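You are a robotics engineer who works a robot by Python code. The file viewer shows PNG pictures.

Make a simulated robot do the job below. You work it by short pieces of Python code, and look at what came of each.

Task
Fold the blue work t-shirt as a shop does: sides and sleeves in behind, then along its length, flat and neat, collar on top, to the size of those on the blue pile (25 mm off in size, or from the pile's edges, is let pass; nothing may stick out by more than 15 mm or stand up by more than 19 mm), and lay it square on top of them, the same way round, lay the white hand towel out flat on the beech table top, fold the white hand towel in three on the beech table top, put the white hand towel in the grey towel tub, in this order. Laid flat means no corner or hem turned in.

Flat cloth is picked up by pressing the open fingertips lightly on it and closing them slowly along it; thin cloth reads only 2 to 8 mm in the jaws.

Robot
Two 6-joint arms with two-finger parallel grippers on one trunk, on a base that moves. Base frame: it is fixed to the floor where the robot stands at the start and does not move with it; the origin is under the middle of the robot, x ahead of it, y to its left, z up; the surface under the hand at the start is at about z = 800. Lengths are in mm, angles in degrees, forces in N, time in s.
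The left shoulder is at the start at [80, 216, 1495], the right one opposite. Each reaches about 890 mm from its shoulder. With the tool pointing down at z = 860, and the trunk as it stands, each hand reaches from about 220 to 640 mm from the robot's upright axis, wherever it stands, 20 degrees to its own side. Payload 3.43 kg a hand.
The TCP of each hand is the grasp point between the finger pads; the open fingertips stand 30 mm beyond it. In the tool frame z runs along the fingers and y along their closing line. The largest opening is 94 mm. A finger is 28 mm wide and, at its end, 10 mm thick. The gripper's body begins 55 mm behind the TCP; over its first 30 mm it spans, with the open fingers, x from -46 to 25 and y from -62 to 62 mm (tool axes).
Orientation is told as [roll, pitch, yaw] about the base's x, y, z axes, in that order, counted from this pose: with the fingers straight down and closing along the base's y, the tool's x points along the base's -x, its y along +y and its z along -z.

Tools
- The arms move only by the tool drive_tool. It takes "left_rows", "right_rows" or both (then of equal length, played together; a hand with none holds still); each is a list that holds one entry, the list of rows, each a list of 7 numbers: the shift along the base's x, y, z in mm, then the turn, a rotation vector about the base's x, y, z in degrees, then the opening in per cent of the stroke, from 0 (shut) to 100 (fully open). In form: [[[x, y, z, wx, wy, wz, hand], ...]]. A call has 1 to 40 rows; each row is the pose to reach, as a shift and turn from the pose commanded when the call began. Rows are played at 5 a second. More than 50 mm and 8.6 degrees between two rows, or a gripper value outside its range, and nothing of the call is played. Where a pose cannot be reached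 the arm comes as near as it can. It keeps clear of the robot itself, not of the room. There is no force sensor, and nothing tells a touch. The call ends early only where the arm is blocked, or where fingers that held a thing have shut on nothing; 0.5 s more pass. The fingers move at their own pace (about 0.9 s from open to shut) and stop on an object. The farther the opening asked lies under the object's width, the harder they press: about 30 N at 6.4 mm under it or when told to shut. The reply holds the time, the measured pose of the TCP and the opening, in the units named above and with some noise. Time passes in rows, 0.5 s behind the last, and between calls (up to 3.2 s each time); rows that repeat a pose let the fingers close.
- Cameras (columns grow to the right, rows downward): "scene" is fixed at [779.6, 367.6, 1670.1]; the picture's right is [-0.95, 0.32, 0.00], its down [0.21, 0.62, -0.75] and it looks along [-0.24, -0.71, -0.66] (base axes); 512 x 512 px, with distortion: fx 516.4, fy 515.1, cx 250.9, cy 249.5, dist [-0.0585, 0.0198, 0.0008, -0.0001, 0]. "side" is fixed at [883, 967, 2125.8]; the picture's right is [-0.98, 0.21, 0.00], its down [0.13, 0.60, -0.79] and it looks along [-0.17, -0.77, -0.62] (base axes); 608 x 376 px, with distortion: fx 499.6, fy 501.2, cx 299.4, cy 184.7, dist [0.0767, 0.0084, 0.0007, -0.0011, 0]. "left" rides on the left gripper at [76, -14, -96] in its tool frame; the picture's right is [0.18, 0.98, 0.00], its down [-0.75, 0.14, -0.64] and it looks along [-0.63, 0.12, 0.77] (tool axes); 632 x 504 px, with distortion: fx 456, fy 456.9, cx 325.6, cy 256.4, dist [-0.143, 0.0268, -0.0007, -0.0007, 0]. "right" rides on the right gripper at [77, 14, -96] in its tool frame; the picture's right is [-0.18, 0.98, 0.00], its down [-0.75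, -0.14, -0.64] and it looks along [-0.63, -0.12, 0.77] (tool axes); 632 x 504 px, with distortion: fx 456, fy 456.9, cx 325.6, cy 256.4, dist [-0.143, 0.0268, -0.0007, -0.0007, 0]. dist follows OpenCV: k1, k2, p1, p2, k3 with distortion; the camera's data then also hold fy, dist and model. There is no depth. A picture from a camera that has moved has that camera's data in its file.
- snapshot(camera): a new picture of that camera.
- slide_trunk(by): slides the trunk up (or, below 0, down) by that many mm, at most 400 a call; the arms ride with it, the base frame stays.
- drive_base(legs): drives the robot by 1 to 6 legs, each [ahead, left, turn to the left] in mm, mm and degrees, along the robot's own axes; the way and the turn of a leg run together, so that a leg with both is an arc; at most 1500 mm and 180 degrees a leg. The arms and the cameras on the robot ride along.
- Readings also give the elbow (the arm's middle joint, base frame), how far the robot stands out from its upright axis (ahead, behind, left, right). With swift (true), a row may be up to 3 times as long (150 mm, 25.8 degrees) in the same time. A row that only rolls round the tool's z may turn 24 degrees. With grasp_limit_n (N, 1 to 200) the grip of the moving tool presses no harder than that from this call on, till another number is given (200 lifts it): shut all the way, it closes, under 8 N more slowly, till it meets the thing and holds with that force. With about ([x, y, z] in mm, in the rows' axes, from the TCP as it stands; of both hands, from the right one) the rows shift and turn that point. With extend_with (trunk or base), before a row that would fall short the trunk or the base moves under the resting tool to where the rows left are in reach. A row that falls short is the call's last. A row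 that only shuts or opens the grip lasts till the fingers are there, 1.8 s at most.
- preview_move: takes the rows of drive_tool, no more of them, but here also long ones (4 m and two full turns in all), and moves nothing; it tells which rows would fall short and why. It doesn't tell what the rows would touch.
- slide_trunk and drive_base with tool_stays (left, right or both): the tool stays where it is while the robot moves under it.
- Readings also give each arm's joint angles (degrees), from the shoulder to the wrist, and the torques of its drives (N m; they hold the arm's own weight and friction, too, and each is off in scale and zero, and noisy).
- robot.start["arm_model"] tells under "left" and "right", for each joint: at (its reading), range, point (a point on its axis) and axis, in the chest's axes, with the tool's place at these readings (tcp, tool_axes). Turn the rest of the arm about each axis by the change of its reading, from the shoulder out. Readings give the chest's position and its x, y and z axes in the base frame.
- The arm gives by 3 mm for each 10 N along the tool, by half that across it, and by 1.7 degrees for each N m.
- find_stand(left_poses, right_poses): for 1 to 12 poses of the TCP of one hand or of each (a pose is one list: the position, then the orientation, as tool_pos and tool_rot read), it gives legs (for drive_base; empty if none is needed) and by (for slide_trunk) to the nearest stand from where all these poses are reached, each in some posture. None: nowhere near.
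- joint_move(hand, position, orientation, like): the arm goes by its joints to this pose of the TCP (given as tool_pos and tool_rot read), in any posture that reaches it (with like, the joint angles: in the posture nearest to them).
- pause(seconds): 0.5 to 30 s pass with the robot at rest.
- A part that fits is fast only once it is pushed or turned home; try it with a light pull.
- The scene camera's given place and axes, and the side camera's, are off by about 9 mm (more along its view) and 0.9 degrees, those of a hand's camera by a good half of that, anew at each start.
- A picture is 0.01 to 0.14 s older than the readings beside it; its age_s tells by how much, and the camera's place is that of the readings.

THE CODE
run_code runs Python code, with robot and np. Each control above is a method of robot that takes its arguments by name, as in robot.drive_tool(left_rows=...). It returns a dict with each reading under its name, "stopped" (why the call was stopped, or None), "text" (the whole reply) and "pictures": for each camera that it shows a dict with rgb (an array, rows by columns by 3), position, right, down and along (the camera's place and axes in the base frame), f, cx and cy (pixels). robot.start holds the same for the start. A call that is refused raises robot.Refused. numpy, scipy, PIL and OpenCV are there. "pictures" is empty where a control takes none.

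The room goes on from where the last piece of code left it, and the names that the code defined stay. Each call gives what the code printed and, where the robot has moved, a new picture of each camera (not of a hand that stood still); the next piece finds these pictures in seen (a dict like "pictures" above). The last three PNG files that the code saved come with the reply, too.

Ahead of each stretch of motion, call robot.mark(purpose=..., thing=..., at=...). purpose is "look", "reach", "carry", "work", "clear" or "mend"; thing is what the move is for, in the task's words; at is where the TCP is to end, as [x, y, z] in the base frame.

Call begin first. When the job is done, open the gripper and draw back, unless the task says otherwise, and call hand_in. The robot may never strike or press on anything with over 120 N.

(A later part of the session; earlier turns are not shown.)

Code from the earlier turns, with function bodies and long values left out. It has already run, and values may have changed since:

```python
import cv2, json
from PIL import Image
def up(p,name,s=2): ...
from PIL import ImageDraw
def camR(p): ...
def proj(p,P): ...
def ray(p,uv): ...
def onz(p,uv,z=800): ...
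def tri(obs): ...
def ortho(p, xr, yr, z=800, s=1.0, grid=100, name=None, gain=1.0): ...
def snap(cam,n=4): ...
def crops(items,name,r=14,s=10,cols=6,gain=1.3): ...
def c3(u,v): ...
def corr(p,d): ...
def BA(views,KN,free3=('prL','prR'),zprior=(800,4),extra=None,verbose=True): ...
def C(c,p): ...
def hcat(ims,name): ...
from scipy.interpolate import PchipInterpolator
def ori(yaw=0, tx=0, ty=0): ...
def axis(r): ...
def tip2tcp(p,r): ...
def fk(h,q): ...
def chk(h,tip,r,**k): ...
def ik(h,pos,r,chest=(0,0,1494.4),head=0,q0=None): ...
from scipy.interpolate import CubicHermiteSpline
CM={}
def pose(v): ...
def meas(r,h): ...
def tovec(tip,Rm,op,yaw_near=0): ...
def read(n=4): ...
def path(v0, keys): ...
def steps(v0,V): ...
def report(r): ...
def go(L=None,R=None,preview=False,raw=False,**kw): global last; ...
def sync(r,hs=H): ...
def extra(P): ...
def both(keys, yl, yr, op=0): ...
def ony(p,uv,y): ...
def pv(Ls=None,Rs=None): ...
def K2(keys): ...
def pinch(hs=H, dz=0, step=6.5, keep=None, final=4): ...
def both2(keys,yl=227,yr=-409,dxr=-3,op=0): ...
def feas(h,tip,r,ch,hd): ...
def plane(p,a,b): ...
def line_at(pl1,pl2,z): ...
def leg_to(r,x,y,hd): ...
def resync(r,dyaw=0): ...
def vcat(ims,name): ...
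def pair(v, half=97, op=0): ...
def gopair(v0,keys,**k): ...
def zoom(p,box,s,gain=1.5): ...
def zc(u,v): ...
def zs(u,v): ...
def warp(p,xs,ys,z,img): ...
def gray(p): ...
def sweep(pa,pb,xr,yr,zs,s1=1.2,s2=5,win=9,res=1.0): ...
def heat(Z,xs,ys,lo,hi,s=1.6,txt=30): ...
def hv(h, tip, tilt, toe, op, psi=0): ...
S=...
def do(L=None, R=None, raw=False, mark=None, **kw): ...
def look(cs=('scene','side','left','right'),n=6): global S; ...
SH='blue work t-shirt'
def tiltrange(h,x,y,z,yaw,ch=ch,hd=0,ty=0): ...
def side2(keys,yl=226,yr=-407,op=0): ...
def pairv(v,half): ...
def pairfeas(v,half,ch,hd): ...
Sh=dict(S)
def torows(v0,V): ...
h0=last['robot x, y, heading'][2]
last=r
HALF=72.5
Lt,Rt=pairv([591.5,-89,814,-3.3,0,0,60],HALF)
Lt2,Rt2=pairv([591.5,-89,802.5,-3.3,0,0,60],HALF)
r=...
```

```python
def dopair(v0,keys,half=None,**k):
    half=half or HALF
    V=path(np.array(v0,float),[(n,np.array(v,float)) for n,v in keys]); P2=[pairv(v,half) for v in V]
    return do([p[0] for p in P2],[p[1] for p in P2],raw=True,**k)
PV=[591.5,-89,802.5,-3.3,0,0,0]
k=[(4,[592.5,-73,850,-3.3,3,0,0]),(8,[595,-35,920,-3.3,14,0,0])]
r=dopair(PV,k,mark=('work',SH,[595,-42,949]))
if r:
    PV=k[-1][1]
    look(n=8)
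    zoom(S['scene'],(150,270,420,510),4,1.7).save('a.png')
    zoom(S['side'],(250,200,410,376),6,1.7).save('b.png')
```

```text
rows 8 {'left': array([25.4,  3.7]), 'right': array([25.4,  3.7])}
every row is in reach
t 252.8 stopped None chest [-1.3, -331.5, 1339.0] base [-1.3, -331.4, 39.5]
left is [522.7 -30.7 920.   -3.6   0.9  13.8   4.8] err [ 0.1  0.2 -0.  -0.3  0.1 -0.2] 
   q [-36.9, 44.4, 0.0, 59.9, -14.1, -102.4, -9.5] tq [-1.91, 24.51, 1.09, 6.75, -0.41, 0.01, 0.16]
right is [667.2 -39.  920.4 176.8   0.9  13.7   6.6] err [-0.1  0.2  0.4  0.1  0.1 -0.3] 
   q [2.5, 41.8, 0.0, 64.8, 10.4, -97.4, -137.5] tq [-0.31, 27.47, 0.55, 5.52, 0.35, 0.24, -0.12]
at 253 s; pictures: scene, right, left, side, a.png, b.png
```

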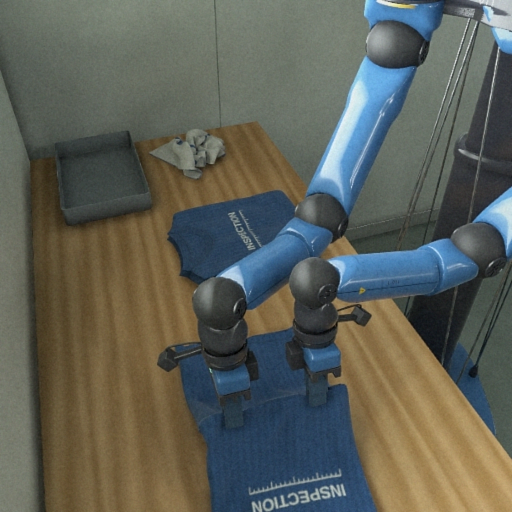

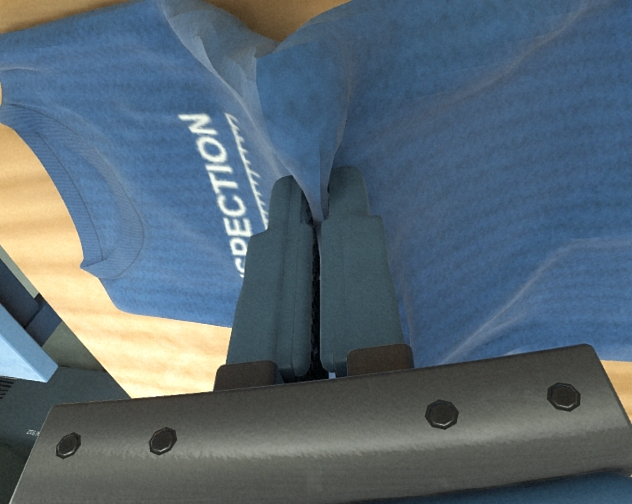

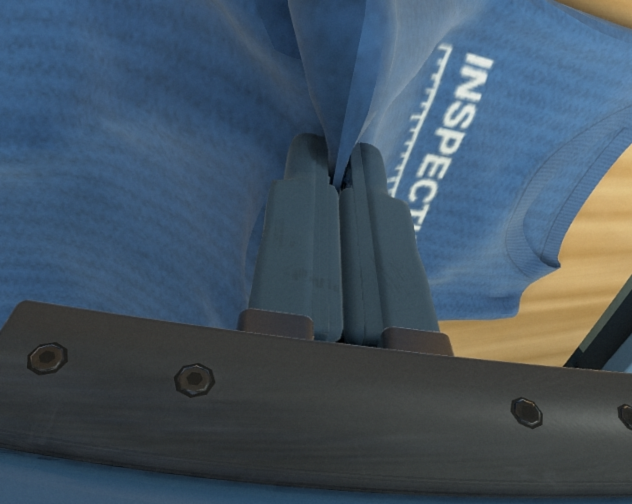

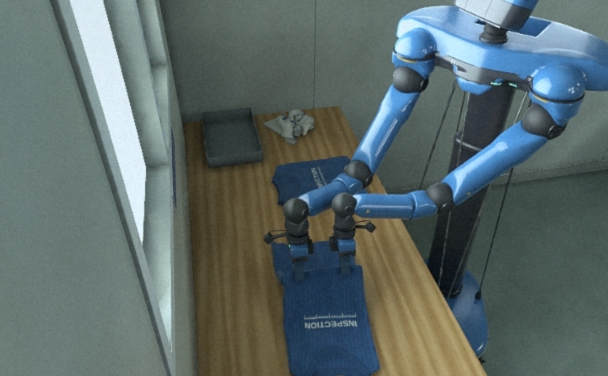

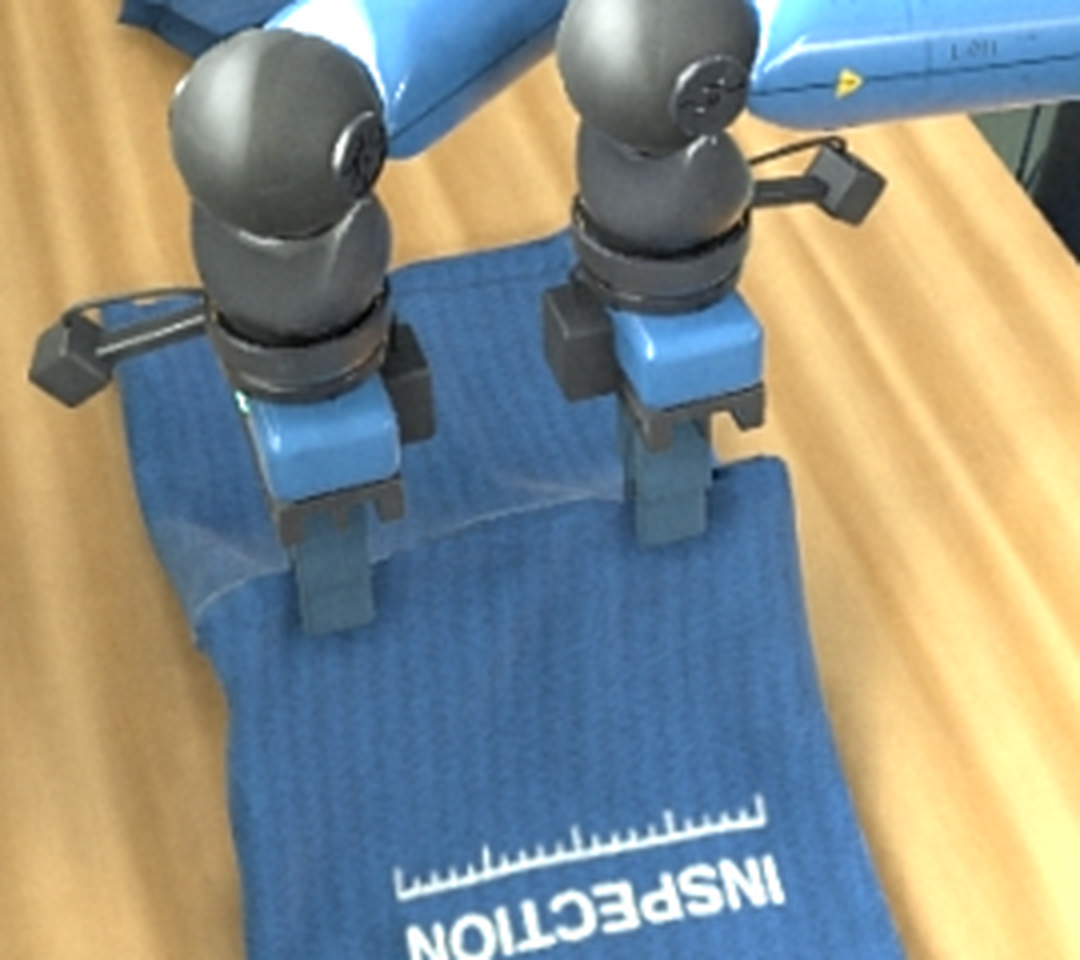

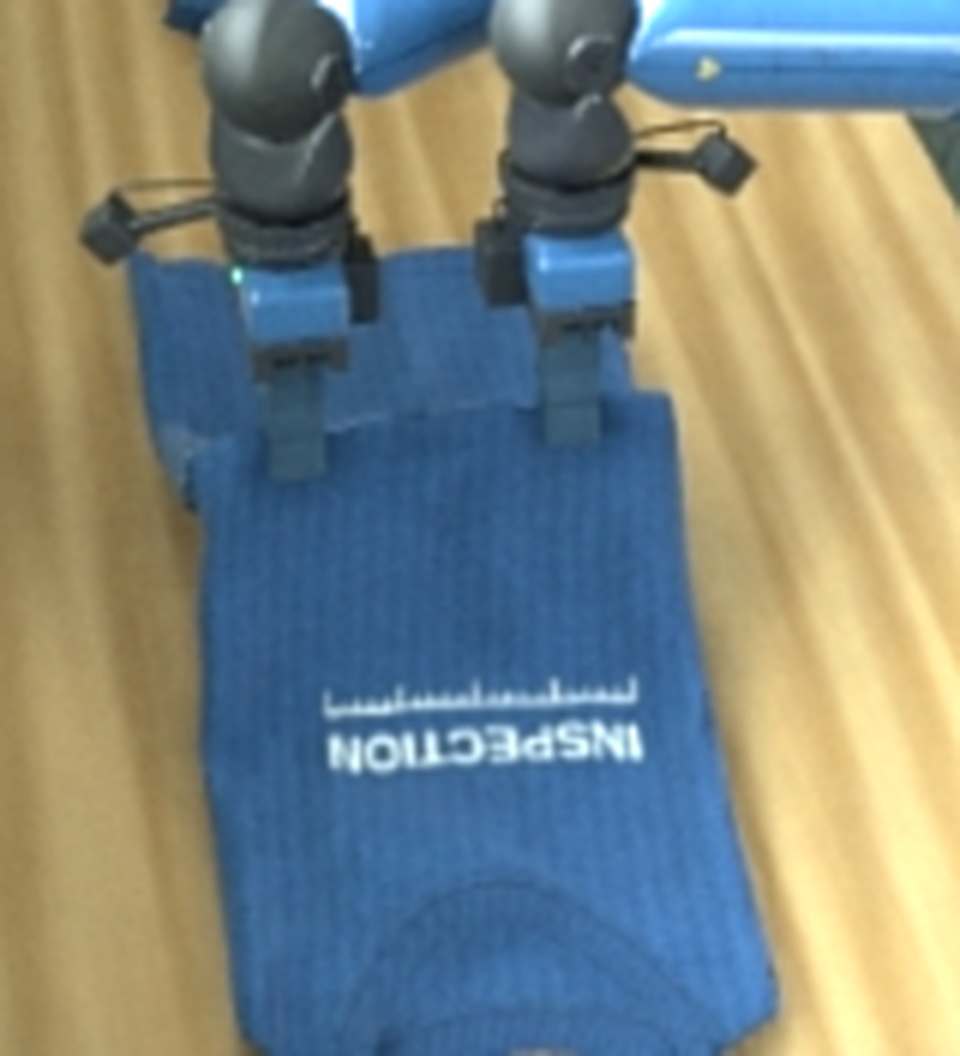

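```python
k=[(4,[597,5,985,-3.3,25,0,0]),(8,[598,40,1040,-3.3,33,0,0])]
r=dopair(PV,k,mark=('work',SH,[598,24,1230]))
if r:
    r=robot.slide_trunk(by=165); print(r['stopped'])
    r=robot.pause(seconds=1.0); last=r; resync(r); report(r)
    look(n=8)
    zoom(S['scene'],(150,230,450,512),4,1.7).save('a.png')
    zoom(S['side'],(250,170,420,340),6,1.7).save('b.png')
```

```text
rows 8 {'left': array([23.7,  3.6]), 'right': array([23.7,  3.6])}
every row is in reach
t 255.0 stopped None chest [-1.0, -331.4, 1339.0] base [-1.3, -331.4, 39.5]
left is [ 526.5   44.1 1040.1   -3.6    2.2   33.     4.8] err [ 0.9 -0.   0.1 -0.3  0.3  0.1] 
   q [-36.6, 48.5, 0.0, 68.5, -35.0, -108.9, -20.5] tq [-2.09, 25.56, 1.1, 6.37, -0.74, 0.07, 0.15]
right is [ 670.3   35.9 1039.9  176.8    2.1   32.7    6.6] err [-0.1  0.1 -0.1  0.1  0.2 -0.2] 
   q [2.1, 46.6, 0.0, 72.2, 24.3, -95.3, -131.9] tq [-0.26, 29.09, 0.48, 5.86, 0.75, 0.48, -0.08]
None
{'left': array([ 525.8,   44.1, 1204.7,   -3.6,    2.2,   33. ,    0. ]), 'right': array([ 670.4,   35.7, 1204.8,  176.8,    2.1,   32.7,    0. ])}
t 258.8 stopped None chest [-1.2, -331.6, 1504.0] base [-1.3, -331.4, 39.5]
left is [ 525.8   44.1 1204.7   -3.6    2.2   33.     4.8] err [0. 0. 0. 0. 0. 0.] 
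   q [-36.6, 48.3, 0.0, 68.6, -35.0, -108.9, -20.5] tq [-1.72, 25.69, 1.05, 6.79, -0.69, 0.18, 0.09]
right is [ 670.4   35.7 1204.8  176.8    2.1   32.7    6.6] err [0. 0. 0. 0. 0. 0.] 
   q [2.1, 46.6, 0.0, 72.2, 24.2, -95.3, -132.0] tq [-0.67, 28.97, 0.4, 5.94, 0.65, 0.46, -0.14]
at 259 s; pictures: scene, right, left, side, a.png, b.png
```

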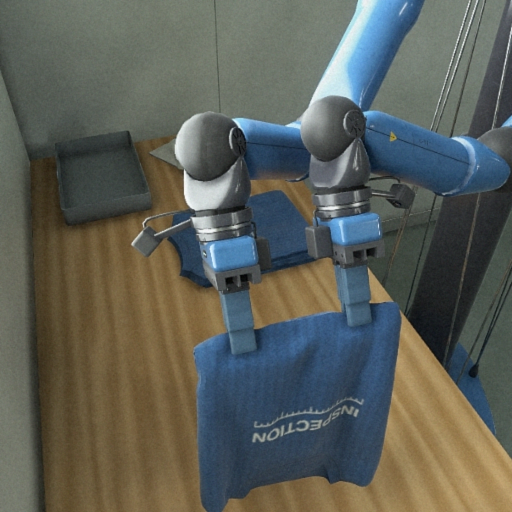

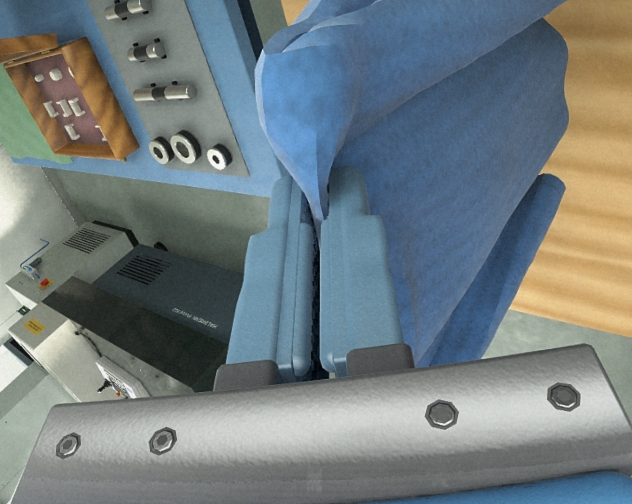

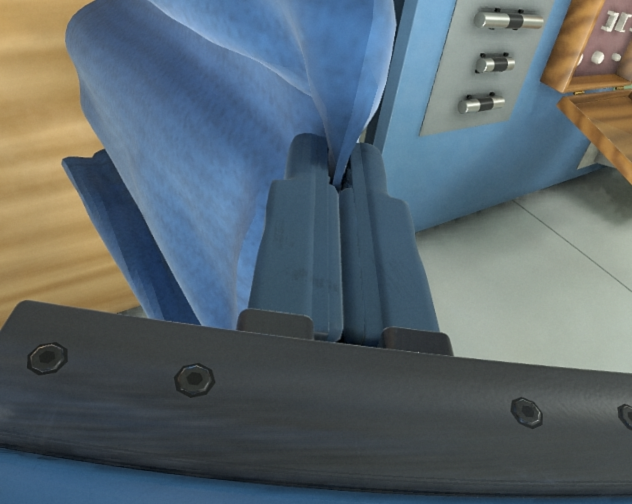

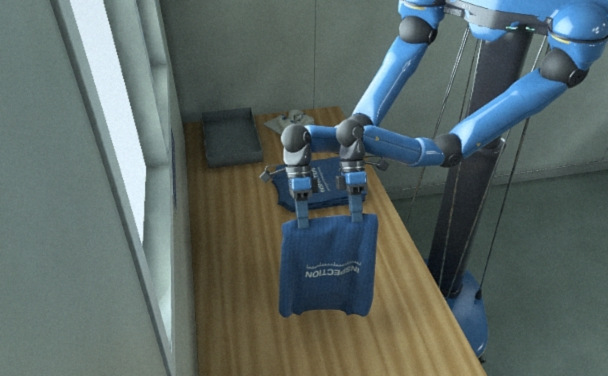

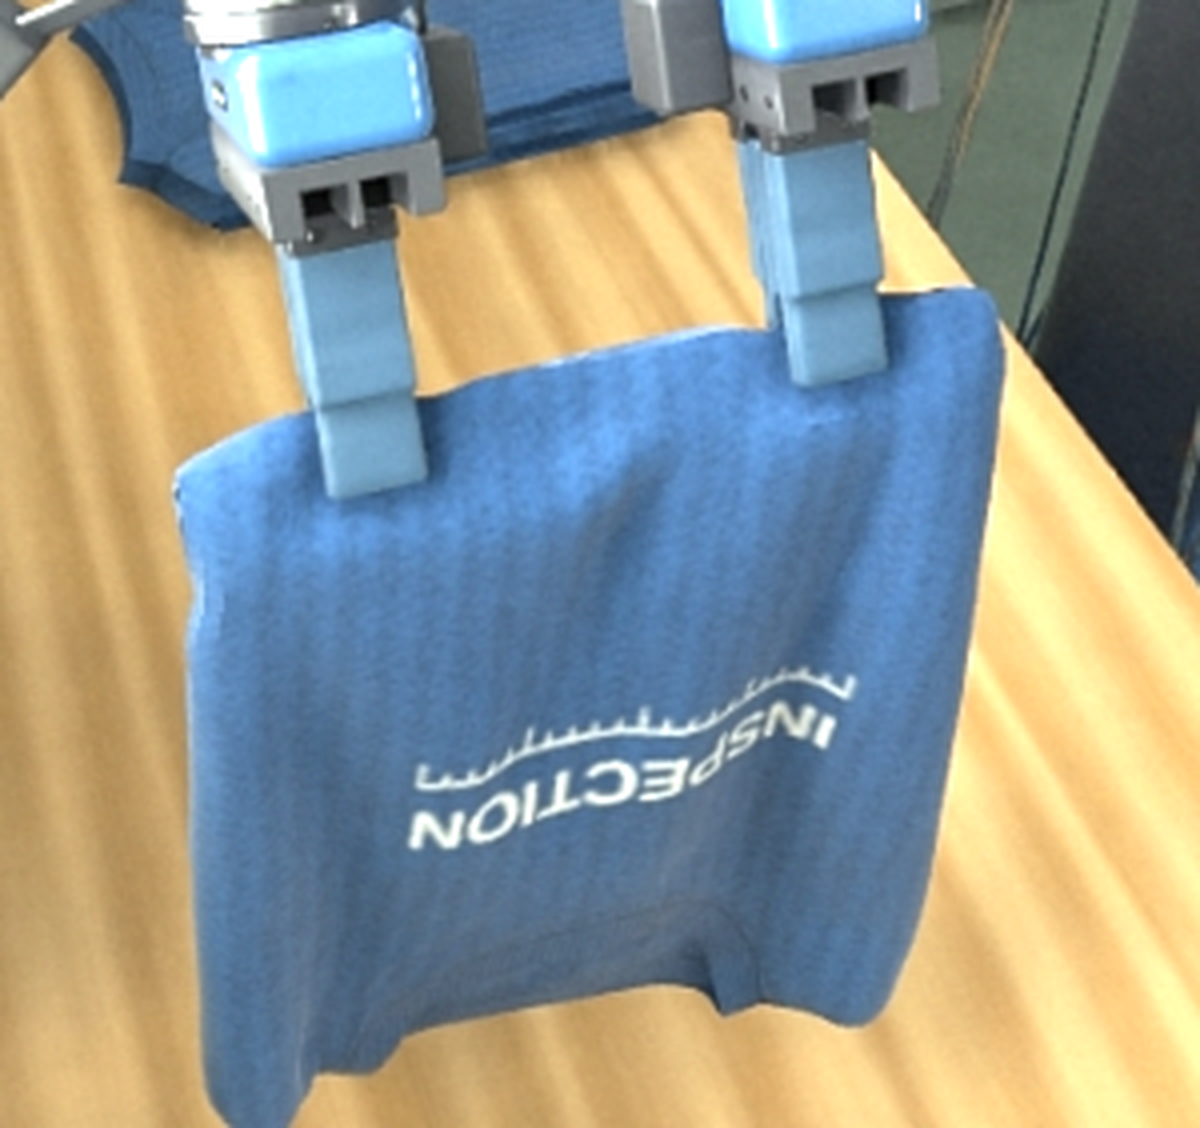

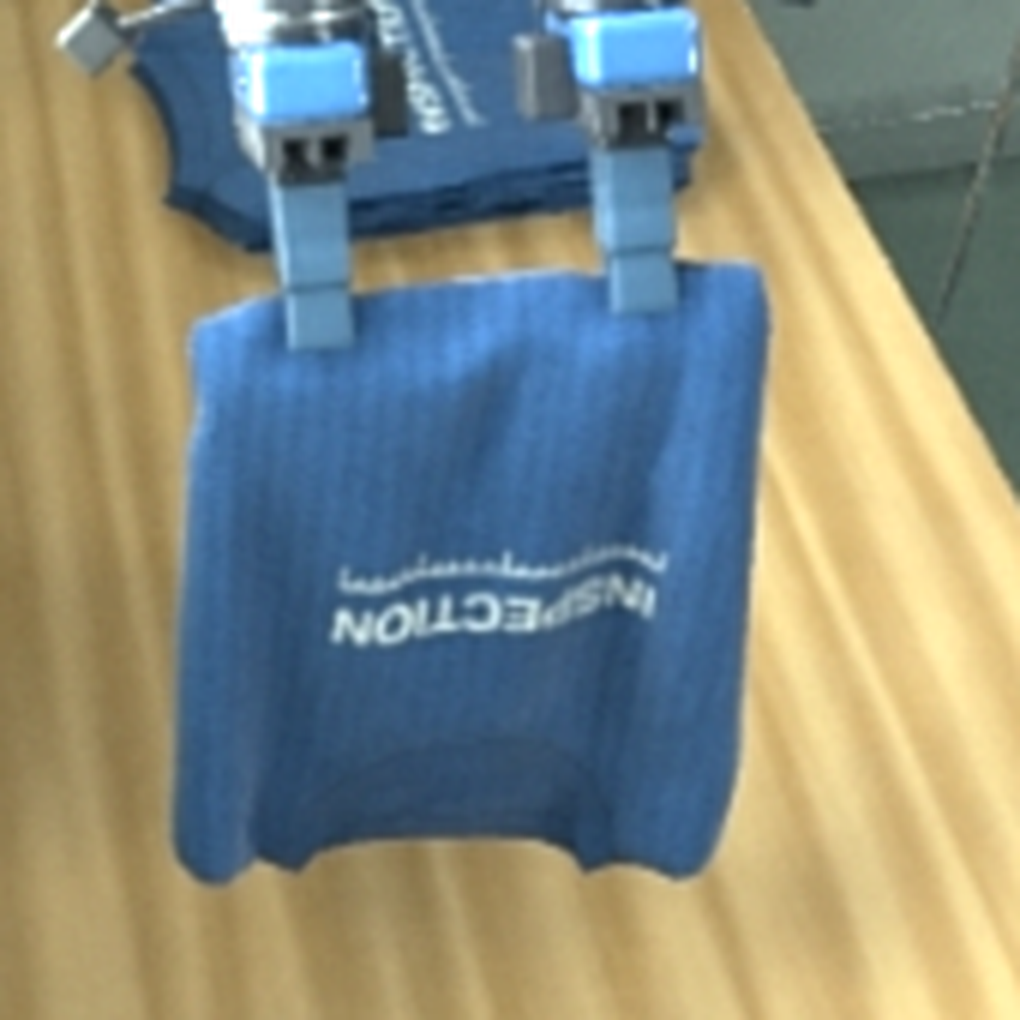

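```python
def front(p,y,xr,zr,s=2,gain=1.6):
    xs=np.arange(xr[1],xr[0],-1/s); zs=np.arange(zr[1],zr[0],-1/s); Z,X=np.meshgrid(zs,xs,indexing='ij')
    uv=proj(p,np.stack([X,np.full_like(X,y),Z],-1)).astype(np.float32)
    I=Image.fromarray(np.clip(cv2.remap(p['rgb'],uv[...,0],uv[...,1],cv2.INTER_CUBIC)*gain,0,255).astype(np.uint8)); d=ImageDraw.Draw(I,'RGBA')
    for x in range(int(xr[0]),int(xr[1]),20):
        u=(xr[1]-x)*s; d.line([(u,0),(u,I.height)],fill=(255,255,0,60)); d.text((u+1,2),str(x),fill='yellow')
    for z in range(int(zr[0]),int(zr[1]),50):
        v=(zr[1]-z)*s; d.line([(0,v),(I.width,v)],fill=(255,255,0,60)); d.text((2,v),str(z),fill='yellow')
    return I
hcat([front(S['side'],70,(420,780),(800,1300)),front(S['scene'],70,(420,780),(800,1300))],'a.png')
for nm,a,b in [('far neck tip',(150+375/4,230+1072/4),(250+300/6,170+868/6)),('near neck tip',(150+725/4,230+1014/4),(250+587/6,170+870/6)),('near shoulder',(150+865/4,230+1023/4),(250+690/6,170+878/6)),('ruler N',(150+420/4,230+785/4),(250+343/6,170+586/6)),('ruler I',(150+851/4,230+697/4),(250+662/6,170+567/6))]:
    X,e=tri([(S['scene'],np.array(a)-.5),(S['side'],np.array(b)-.5)]); print(nm,X.round(),e)
print('hem, right cam',onz(S['right'],[(565,35),(567,115),(550,178)],910).round())
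print('hem, left cam',onz(S['left'],[(70,35),(85,115),(63,158)],910).round())
```

```text
far neck tip [689.  71. 885.] [array([-0.3,  0.1]), array([ 0.2, -0. ])]
near neck tip [545.  88. 864.] [array([ 0.1, -0.1]), array([-0.1,  0. ])]
near shoulder [502. 118. 886.] [array([-0.2,  0.1]), array([ 0.1, -0.1])]
ruler N [ 668.   67. 1080.] [array([ 0.3, -0.1]), array([-0.2,  0. ])]
ruler I [ 519.   82. 1075.] [array([-0., -0.]), array([-0., -0.])]
hem, right cam [[642.   5. 910.]
 [576.   1. 910.]
 [513.  13. 910.]]
hem, left cam [[563.   6. 910.]
 [629.   7. 910.]
 [665. -18. 910.]]
at 259 s; pictures: a.png
```

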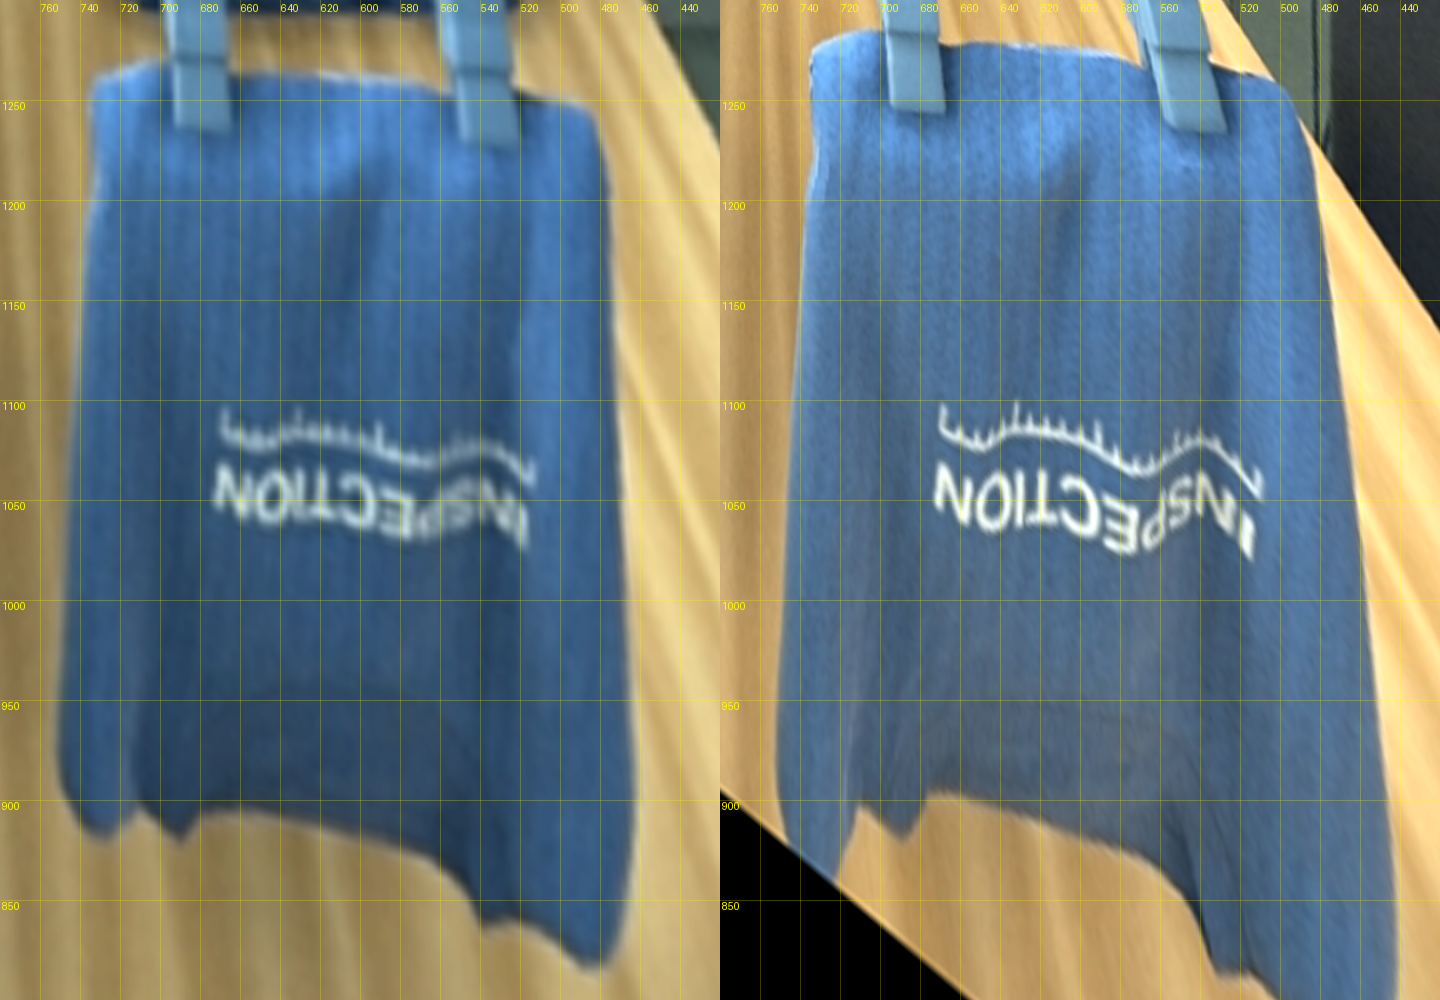

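```python
PV=[598,40,1204.7,-3.4,33,0,0]
d=np.array([np.sin(np.radians(15)),np.cos(np.radians(15))]); P0=np.array([420,-260.])
def pk(n,s,z,t,op=0,psi=-15): return (n,[*(P0+s*d),800+z,psi,t,0,op])
k=[(4,[535,85,1190,-12,33,0,0]),pk(7,350,325,33),pk(9,305,290,32),pk(12,215,232,28),pk(16,125,148,25),pk(20,43,52,23),pk(23,0,14,22),pk(26,5,18,22,30),pk(28,-22,45,20,36),pk(31,-25,105,16,45)]
r=dopair(PV,k,mark=('mend',SH,[417,-271,842]))
if r:
    look(n=8)
    ortho(S['scene'],(250,750),(-350,200),z=812,s=1.8,name='a.png',gain=1.6,grid=50)
    zoom(S['scene'],(190,260,490,510),4,1.7).save('b.png')
```

```text
rows 31 {'left': array([36.5,  2.9]), 'right': array([36.5,  2.9])}
left hand would fall short: row 18, 19, 20, 21, 22, 23, 24, 25, 26, 27, 28, 29, 30, 31 (row 18: the arm would meet the robot's body; short by 11.0 mm and 0.0 degrees; no clear posture reaches the last pose from here; it does with the base -100.0 mm ahead and 0.0 to the left; it does with the tool turned by [-29.0, 8.0, 0.0] degrees about the base axes; with extend_with the robot looks for a place from which the rows are in reach)
at 259 s; pictures: scene, side
```

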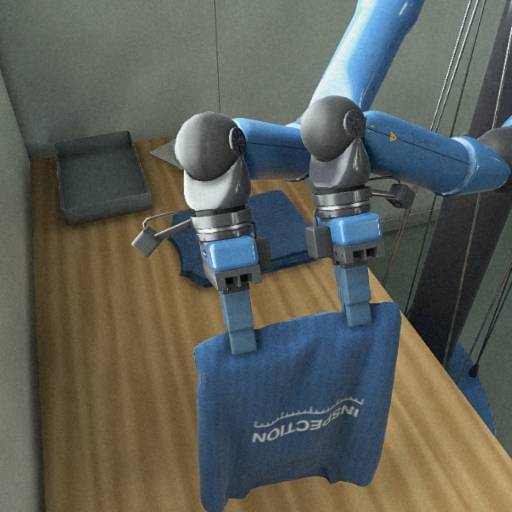

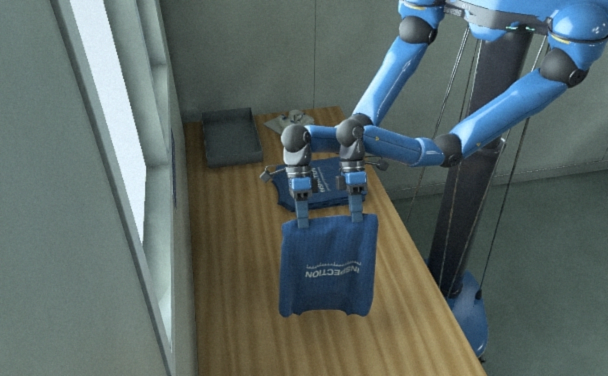

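```python
def prevpair(v0,keys,half=None):
    half=half or HALF
    V=path(np.array(v0,float),[(n,np.array(v,float)) for n,v in keys]); P2=[pairv(v,half) for v in V]
    return pv([p[0] for p in P2],[p[1] for p in P2])
def mk(P0,psi,te):
    d=np.array([np.sin(np.radians(-psi)),np.cos(np.radians(psi))]); P0=np.array(P0,float)
    pk=lambda n,s,z,t,op=0:(n,[*(P0+s*d),800+z,psi,t,0,op])
    return [pk(4,355,385,33),pk(7,345,325,33),pk(9,303,290,31),pk(12,215,232,26),pk(16,125,148,20),pk(20,43,52,te+2),pk(23,0,14,te),pk(26,5,18,te,30),pk(28,-15,45,te-2,36),pk(31,-15,100,te-3,45)]
for P0,psi,te in [((450,-230),-15,10),((450,-200),-15,12),((440,-190),-20,14),((470,-240),-10,8)]:
    print(P0,psi,te,prevpair(PV,mk(P0,psi,te))[:200])
```

```text
(450, -230) -15 10 left hand would fall short: row 28, 29 (row 28: the arm would meet the robot's body; short by 10.0 mm and 1.0 degrees; another posture of the arm reaches the last pose; with extend_with the robot look
(450, -200) -15 12 every row is in reach
(440, -190) -20 14 every row is in reach
(470, -240) -10 8 left hand would fall short: row 28, 29, 30 (row 28: the arm would meet the robot's body; short by 14.0 mm and 1.0 degrees; another posture of the arm reaches the last pose; with extend_with the robot
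at 259 s; pictures: scene, side
```

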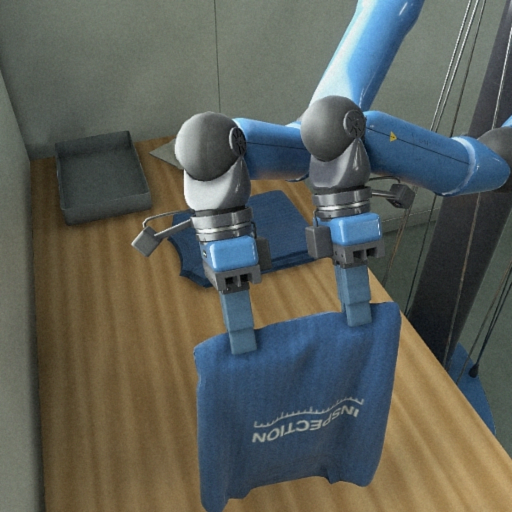

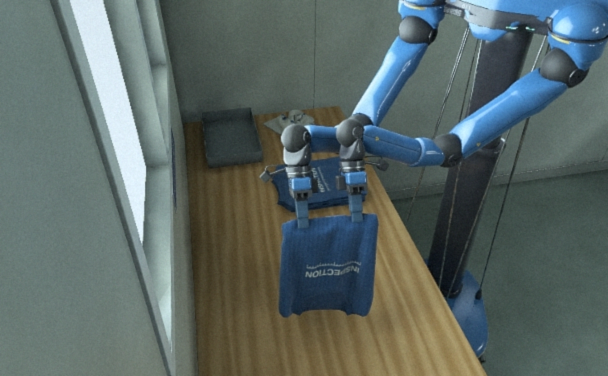

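```python
kk=mk((450,-200),-15,12)
r=dopair(PV,kk[:7],mark=('work',SH,[448,-206,843]))
if r:
    PV=kk[6][1]
    look(n=8)
    ortho(S['scene'],(250,750),(-350,200),z=815,s=1.8,name='a.png',gain=1.6,grid=50)
    ortho(S['side'],(250,750),(-350,250),z=815,s=1.8,name='b.png',gain=1.7,grid=50)
```

```text
rows 23 {'left': array([45.3,  4. ]), 'right': array([37.8,  4. ])}
every row is in reach
t 264.4 stopped None chest [-2.2, -331.4, 1504.1] base [-1.3, -331.4, 39.6]
left is [ 379.5 -181.   815.2  -14.7    3.1   11.8    4.8] err [-0.5  0.3  1.2  0.3 -0.   0.2] 
   q [-54.0, 22.0, 0.0, 49.2, -12.9, -71.6, 3.9] tq [-1.6, 16.6, 1.14, 5.62, 0.18, -0.1, 0.08]
right is [ 519.7 -218.3  815.3  164.8    3.2   11.9    6.5] err [-0.4  0.4  1.3 -0.2  0.1  0.3] 
   q [9.4, 2.7, 0.0, 75.8, 9.2, -70.0, -137.2] tq [-0.12, 10.16, 0.24, 4.59, -0.19, -0.21, -0.1]
at 265 s; pictures: scene, right, left, side, a.png, b.png
```

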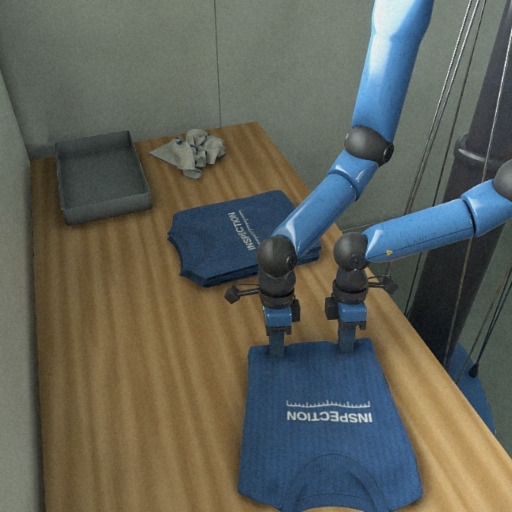

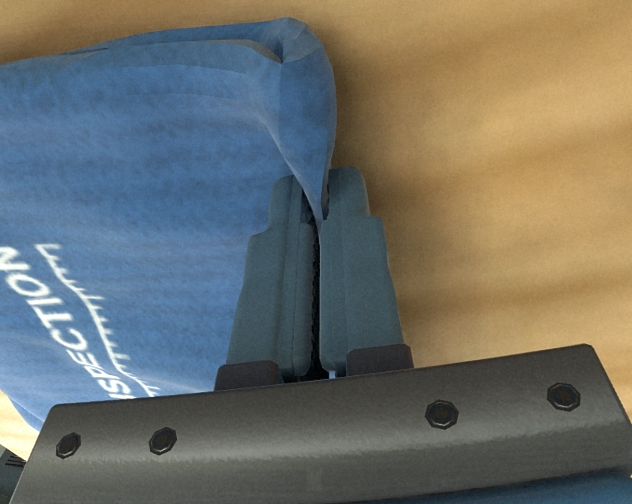

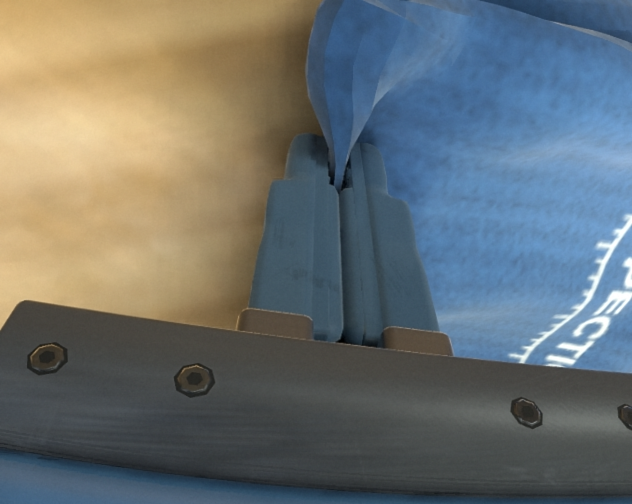

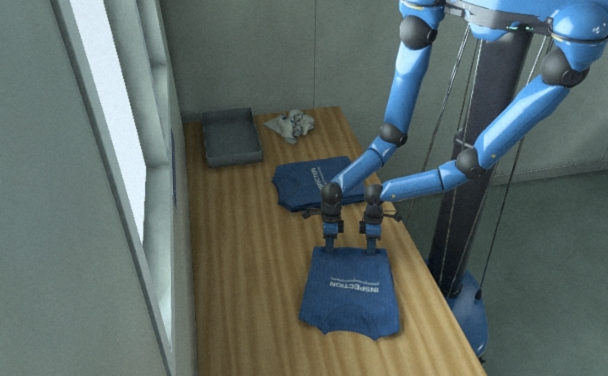

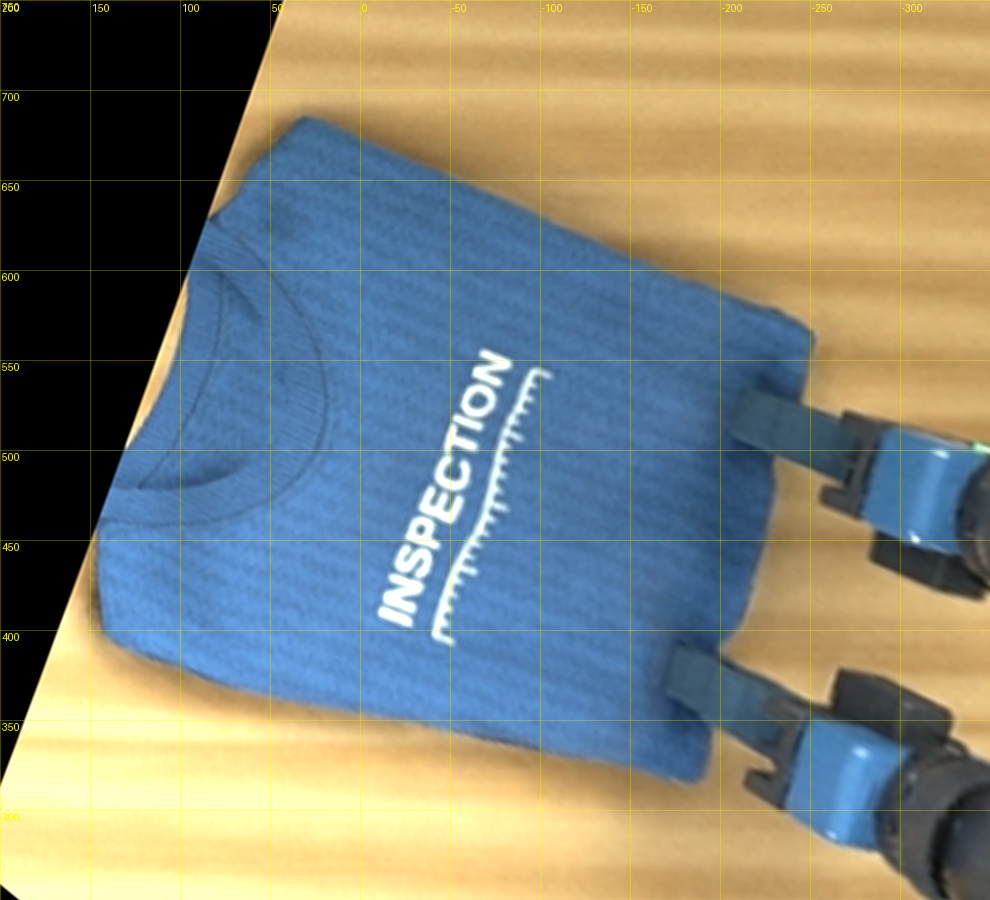

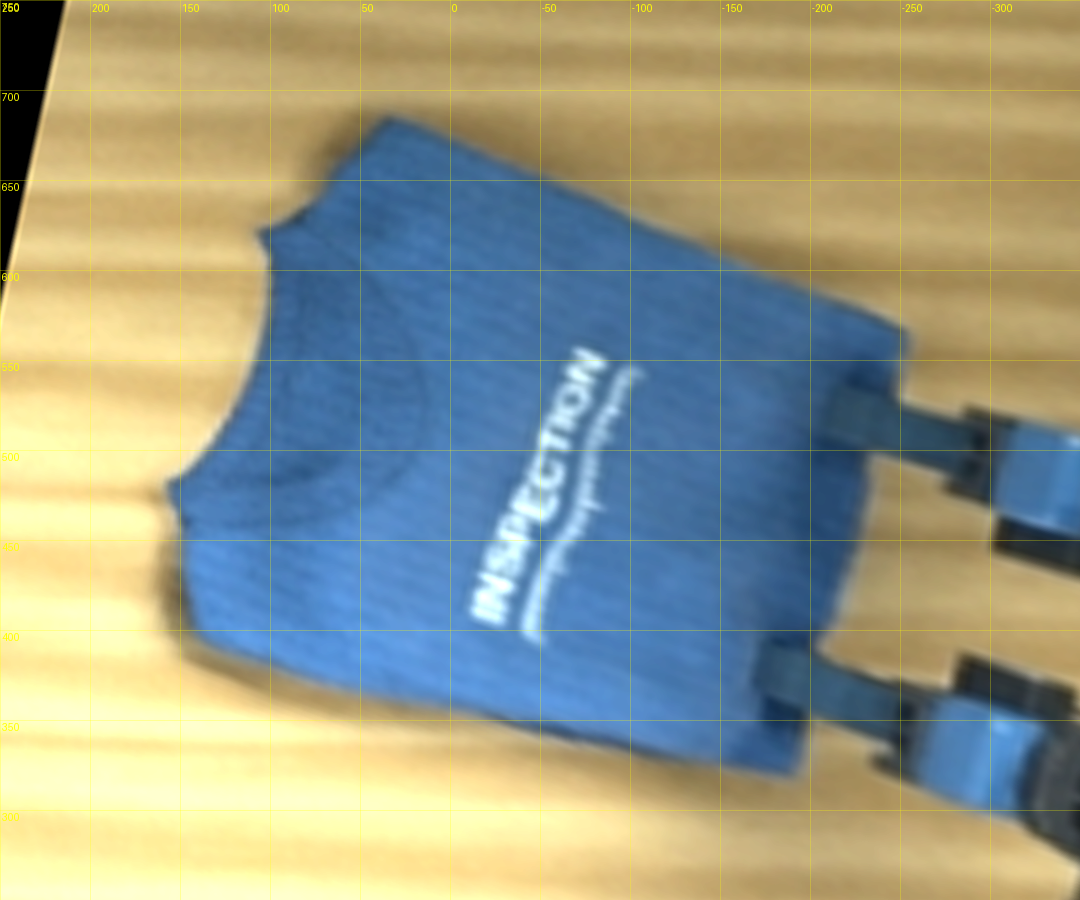

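```python
def pr(v):
    x,y,z,ps,t,toe,half,op=v; c,s=np.cos(np.radians(ps)),np.sin(np.radians(ps))
    return hv('left',[x-half*c,y-half*s,z],t,toe,op,ps+90),hv('right',[x+half*c,y+half*s,z],t,toe,op,ps+90)
def prrows(v0,keys):
    t=np.array([0]+[k[0] for k in keys],float); V=np.array([v0]+[k[1] for k in keys],float)
    d=PchipInterpolator(t,V).derivative()(t) if len(t)>2 else np.zeros_like(V); d[0]=0; d[-1]=0
    n=np.arange(1,int(t[-1])+1); out=CubicHermiteSpline(t,V,d)(n); out[:,7]=np.interp(n,t,V[:,7])
    P2=[pr(v) for v in out]; return [p[0] for p in P2],[p[1] for p in P2]
Q=[450,-200,814,-15,12,0,72.5,0]
print(np.round(pr(Q),1),CM)
d=np.array([np.sin(np.radians(15)),np.cos(np.radians(15))]); P0=np.array([450,-200.])
q=lambda s,z,t,toe=0,half=72.5:[*(P0+s*d),800+z,-15,t,toe,half,0]
for tt in (0,4,8,12):
    kq=[(3,q(43,55,14)),(7,q(125,150,20)),(11,q(205,245,24,6,70.5)),(15,q(270,340,22,10,69.5)),(21,[521,106,1205,-50.4,tt,16,67.5,0])]
    Lr,Rr=prrows(Q,kq); print(tt,steps(CM['left'],Lr),steps(CM['right'],Rr),pv(Lr,Rr)[:230])
```

```text
[[ 380.  -181.2  814.   -15.     3.1   11.6    0. ]
 [ 520.  -218.8  814.   165.     3.1   11.6    0. ]] {'left': array([ 380. , -181.2,  814. ,  -15. ,    3.1,   11.6,    0. ]), 'right': array([ 520. , -218.8,  814. ,  165. ,    3.1,   11.6,    0. ])}
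0 (np.float64(32.97184767145767), np.float64(10.30068628280294)) (np.float64(32.971847671457674), np.float64(9.829954483076389)) every row is in reach
4 (np.float64(32.97184767145767), np.float64(9.882987218160288)) (np.float64(32.971847671457674), np.float64(9.331604256913057)) every row is in reach
8 (np.float64(32.97184767145767), np.float64(9.544149879861973)) (np.float64(32.971847671457674), np.float64(8.909586331671944)) every row is in reach
12 (np.float64(32.97184767145767), np.float64(9.292830141468729)) (np.float64(32.971847671457674), np.float64(8.574906020287072)) every row is in reach
at 265 s; pictures: scene, side
```

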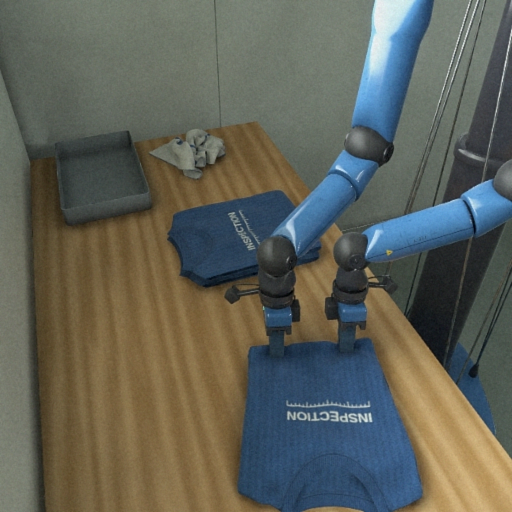

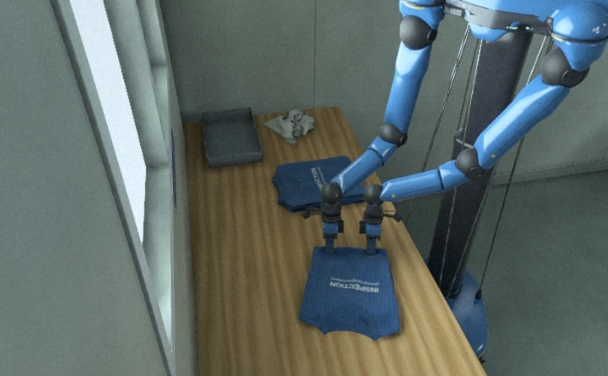

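```python
kq=[(3,q(43,55,14)),(7,q(125,150,20)),(11,q(205,245,24,6,70.5)),(15,q(270,340,22,10,69.5)),(23,[521,106,1205,-50.4,0,16,67.5,0])]
Lr,Rr=prrows(Q,kq)
r=do(Lr,Rr,raw=True,mark=('carry',SH,[521,106,1234]))
if r:
    Q=kq[-1][1]
    r=robot.pause(seconds=1.0); last=r
    look(n=8); Sg=dict(S)
    zoom(S['scene'],(200,230,512,512),4,1.7).save('a.png')
    zoom(S['side'],(270,170,450,360),6,1.7).save('b.png')
```

```text
rows 23 {'left': array([33.1,  7.8]), 'right': array([33.1,  7.5])}
every row is in reach
t 269.8 stopped None chest [-1.2, -331.3, 1504.0] base [-1.3, -331.4, 39.5]
left is [ 478.9  158.6 1204.6  -50.3   10.   -12.     4.6] err [ 0.9  0.6 -0.4  0.1 -0.2  0.3] 
   q [-7.6, 52.6, 0.0, 65.8, 17.1, -115.2, -74.5] tq [-1.9, 25.78, 1.04, 6.88, 0.33, 0.02, 0.11]
right is [ 564.6   54.4 1204.9  129.7  -10.3   12.5    6.1] err [ 0.5  0.4 -0.1  0.1 -0.1  0.1] 
   q [-8.3, 52.7, 0.0, 65.4, 17.7, -114.6, -74.0] tq [-0.45, 29.63, 0.44, 5.64, 0.48, 0.05, -0.13]
at 271 s; pictures: scene, right, left, side, a.png, b.png
```

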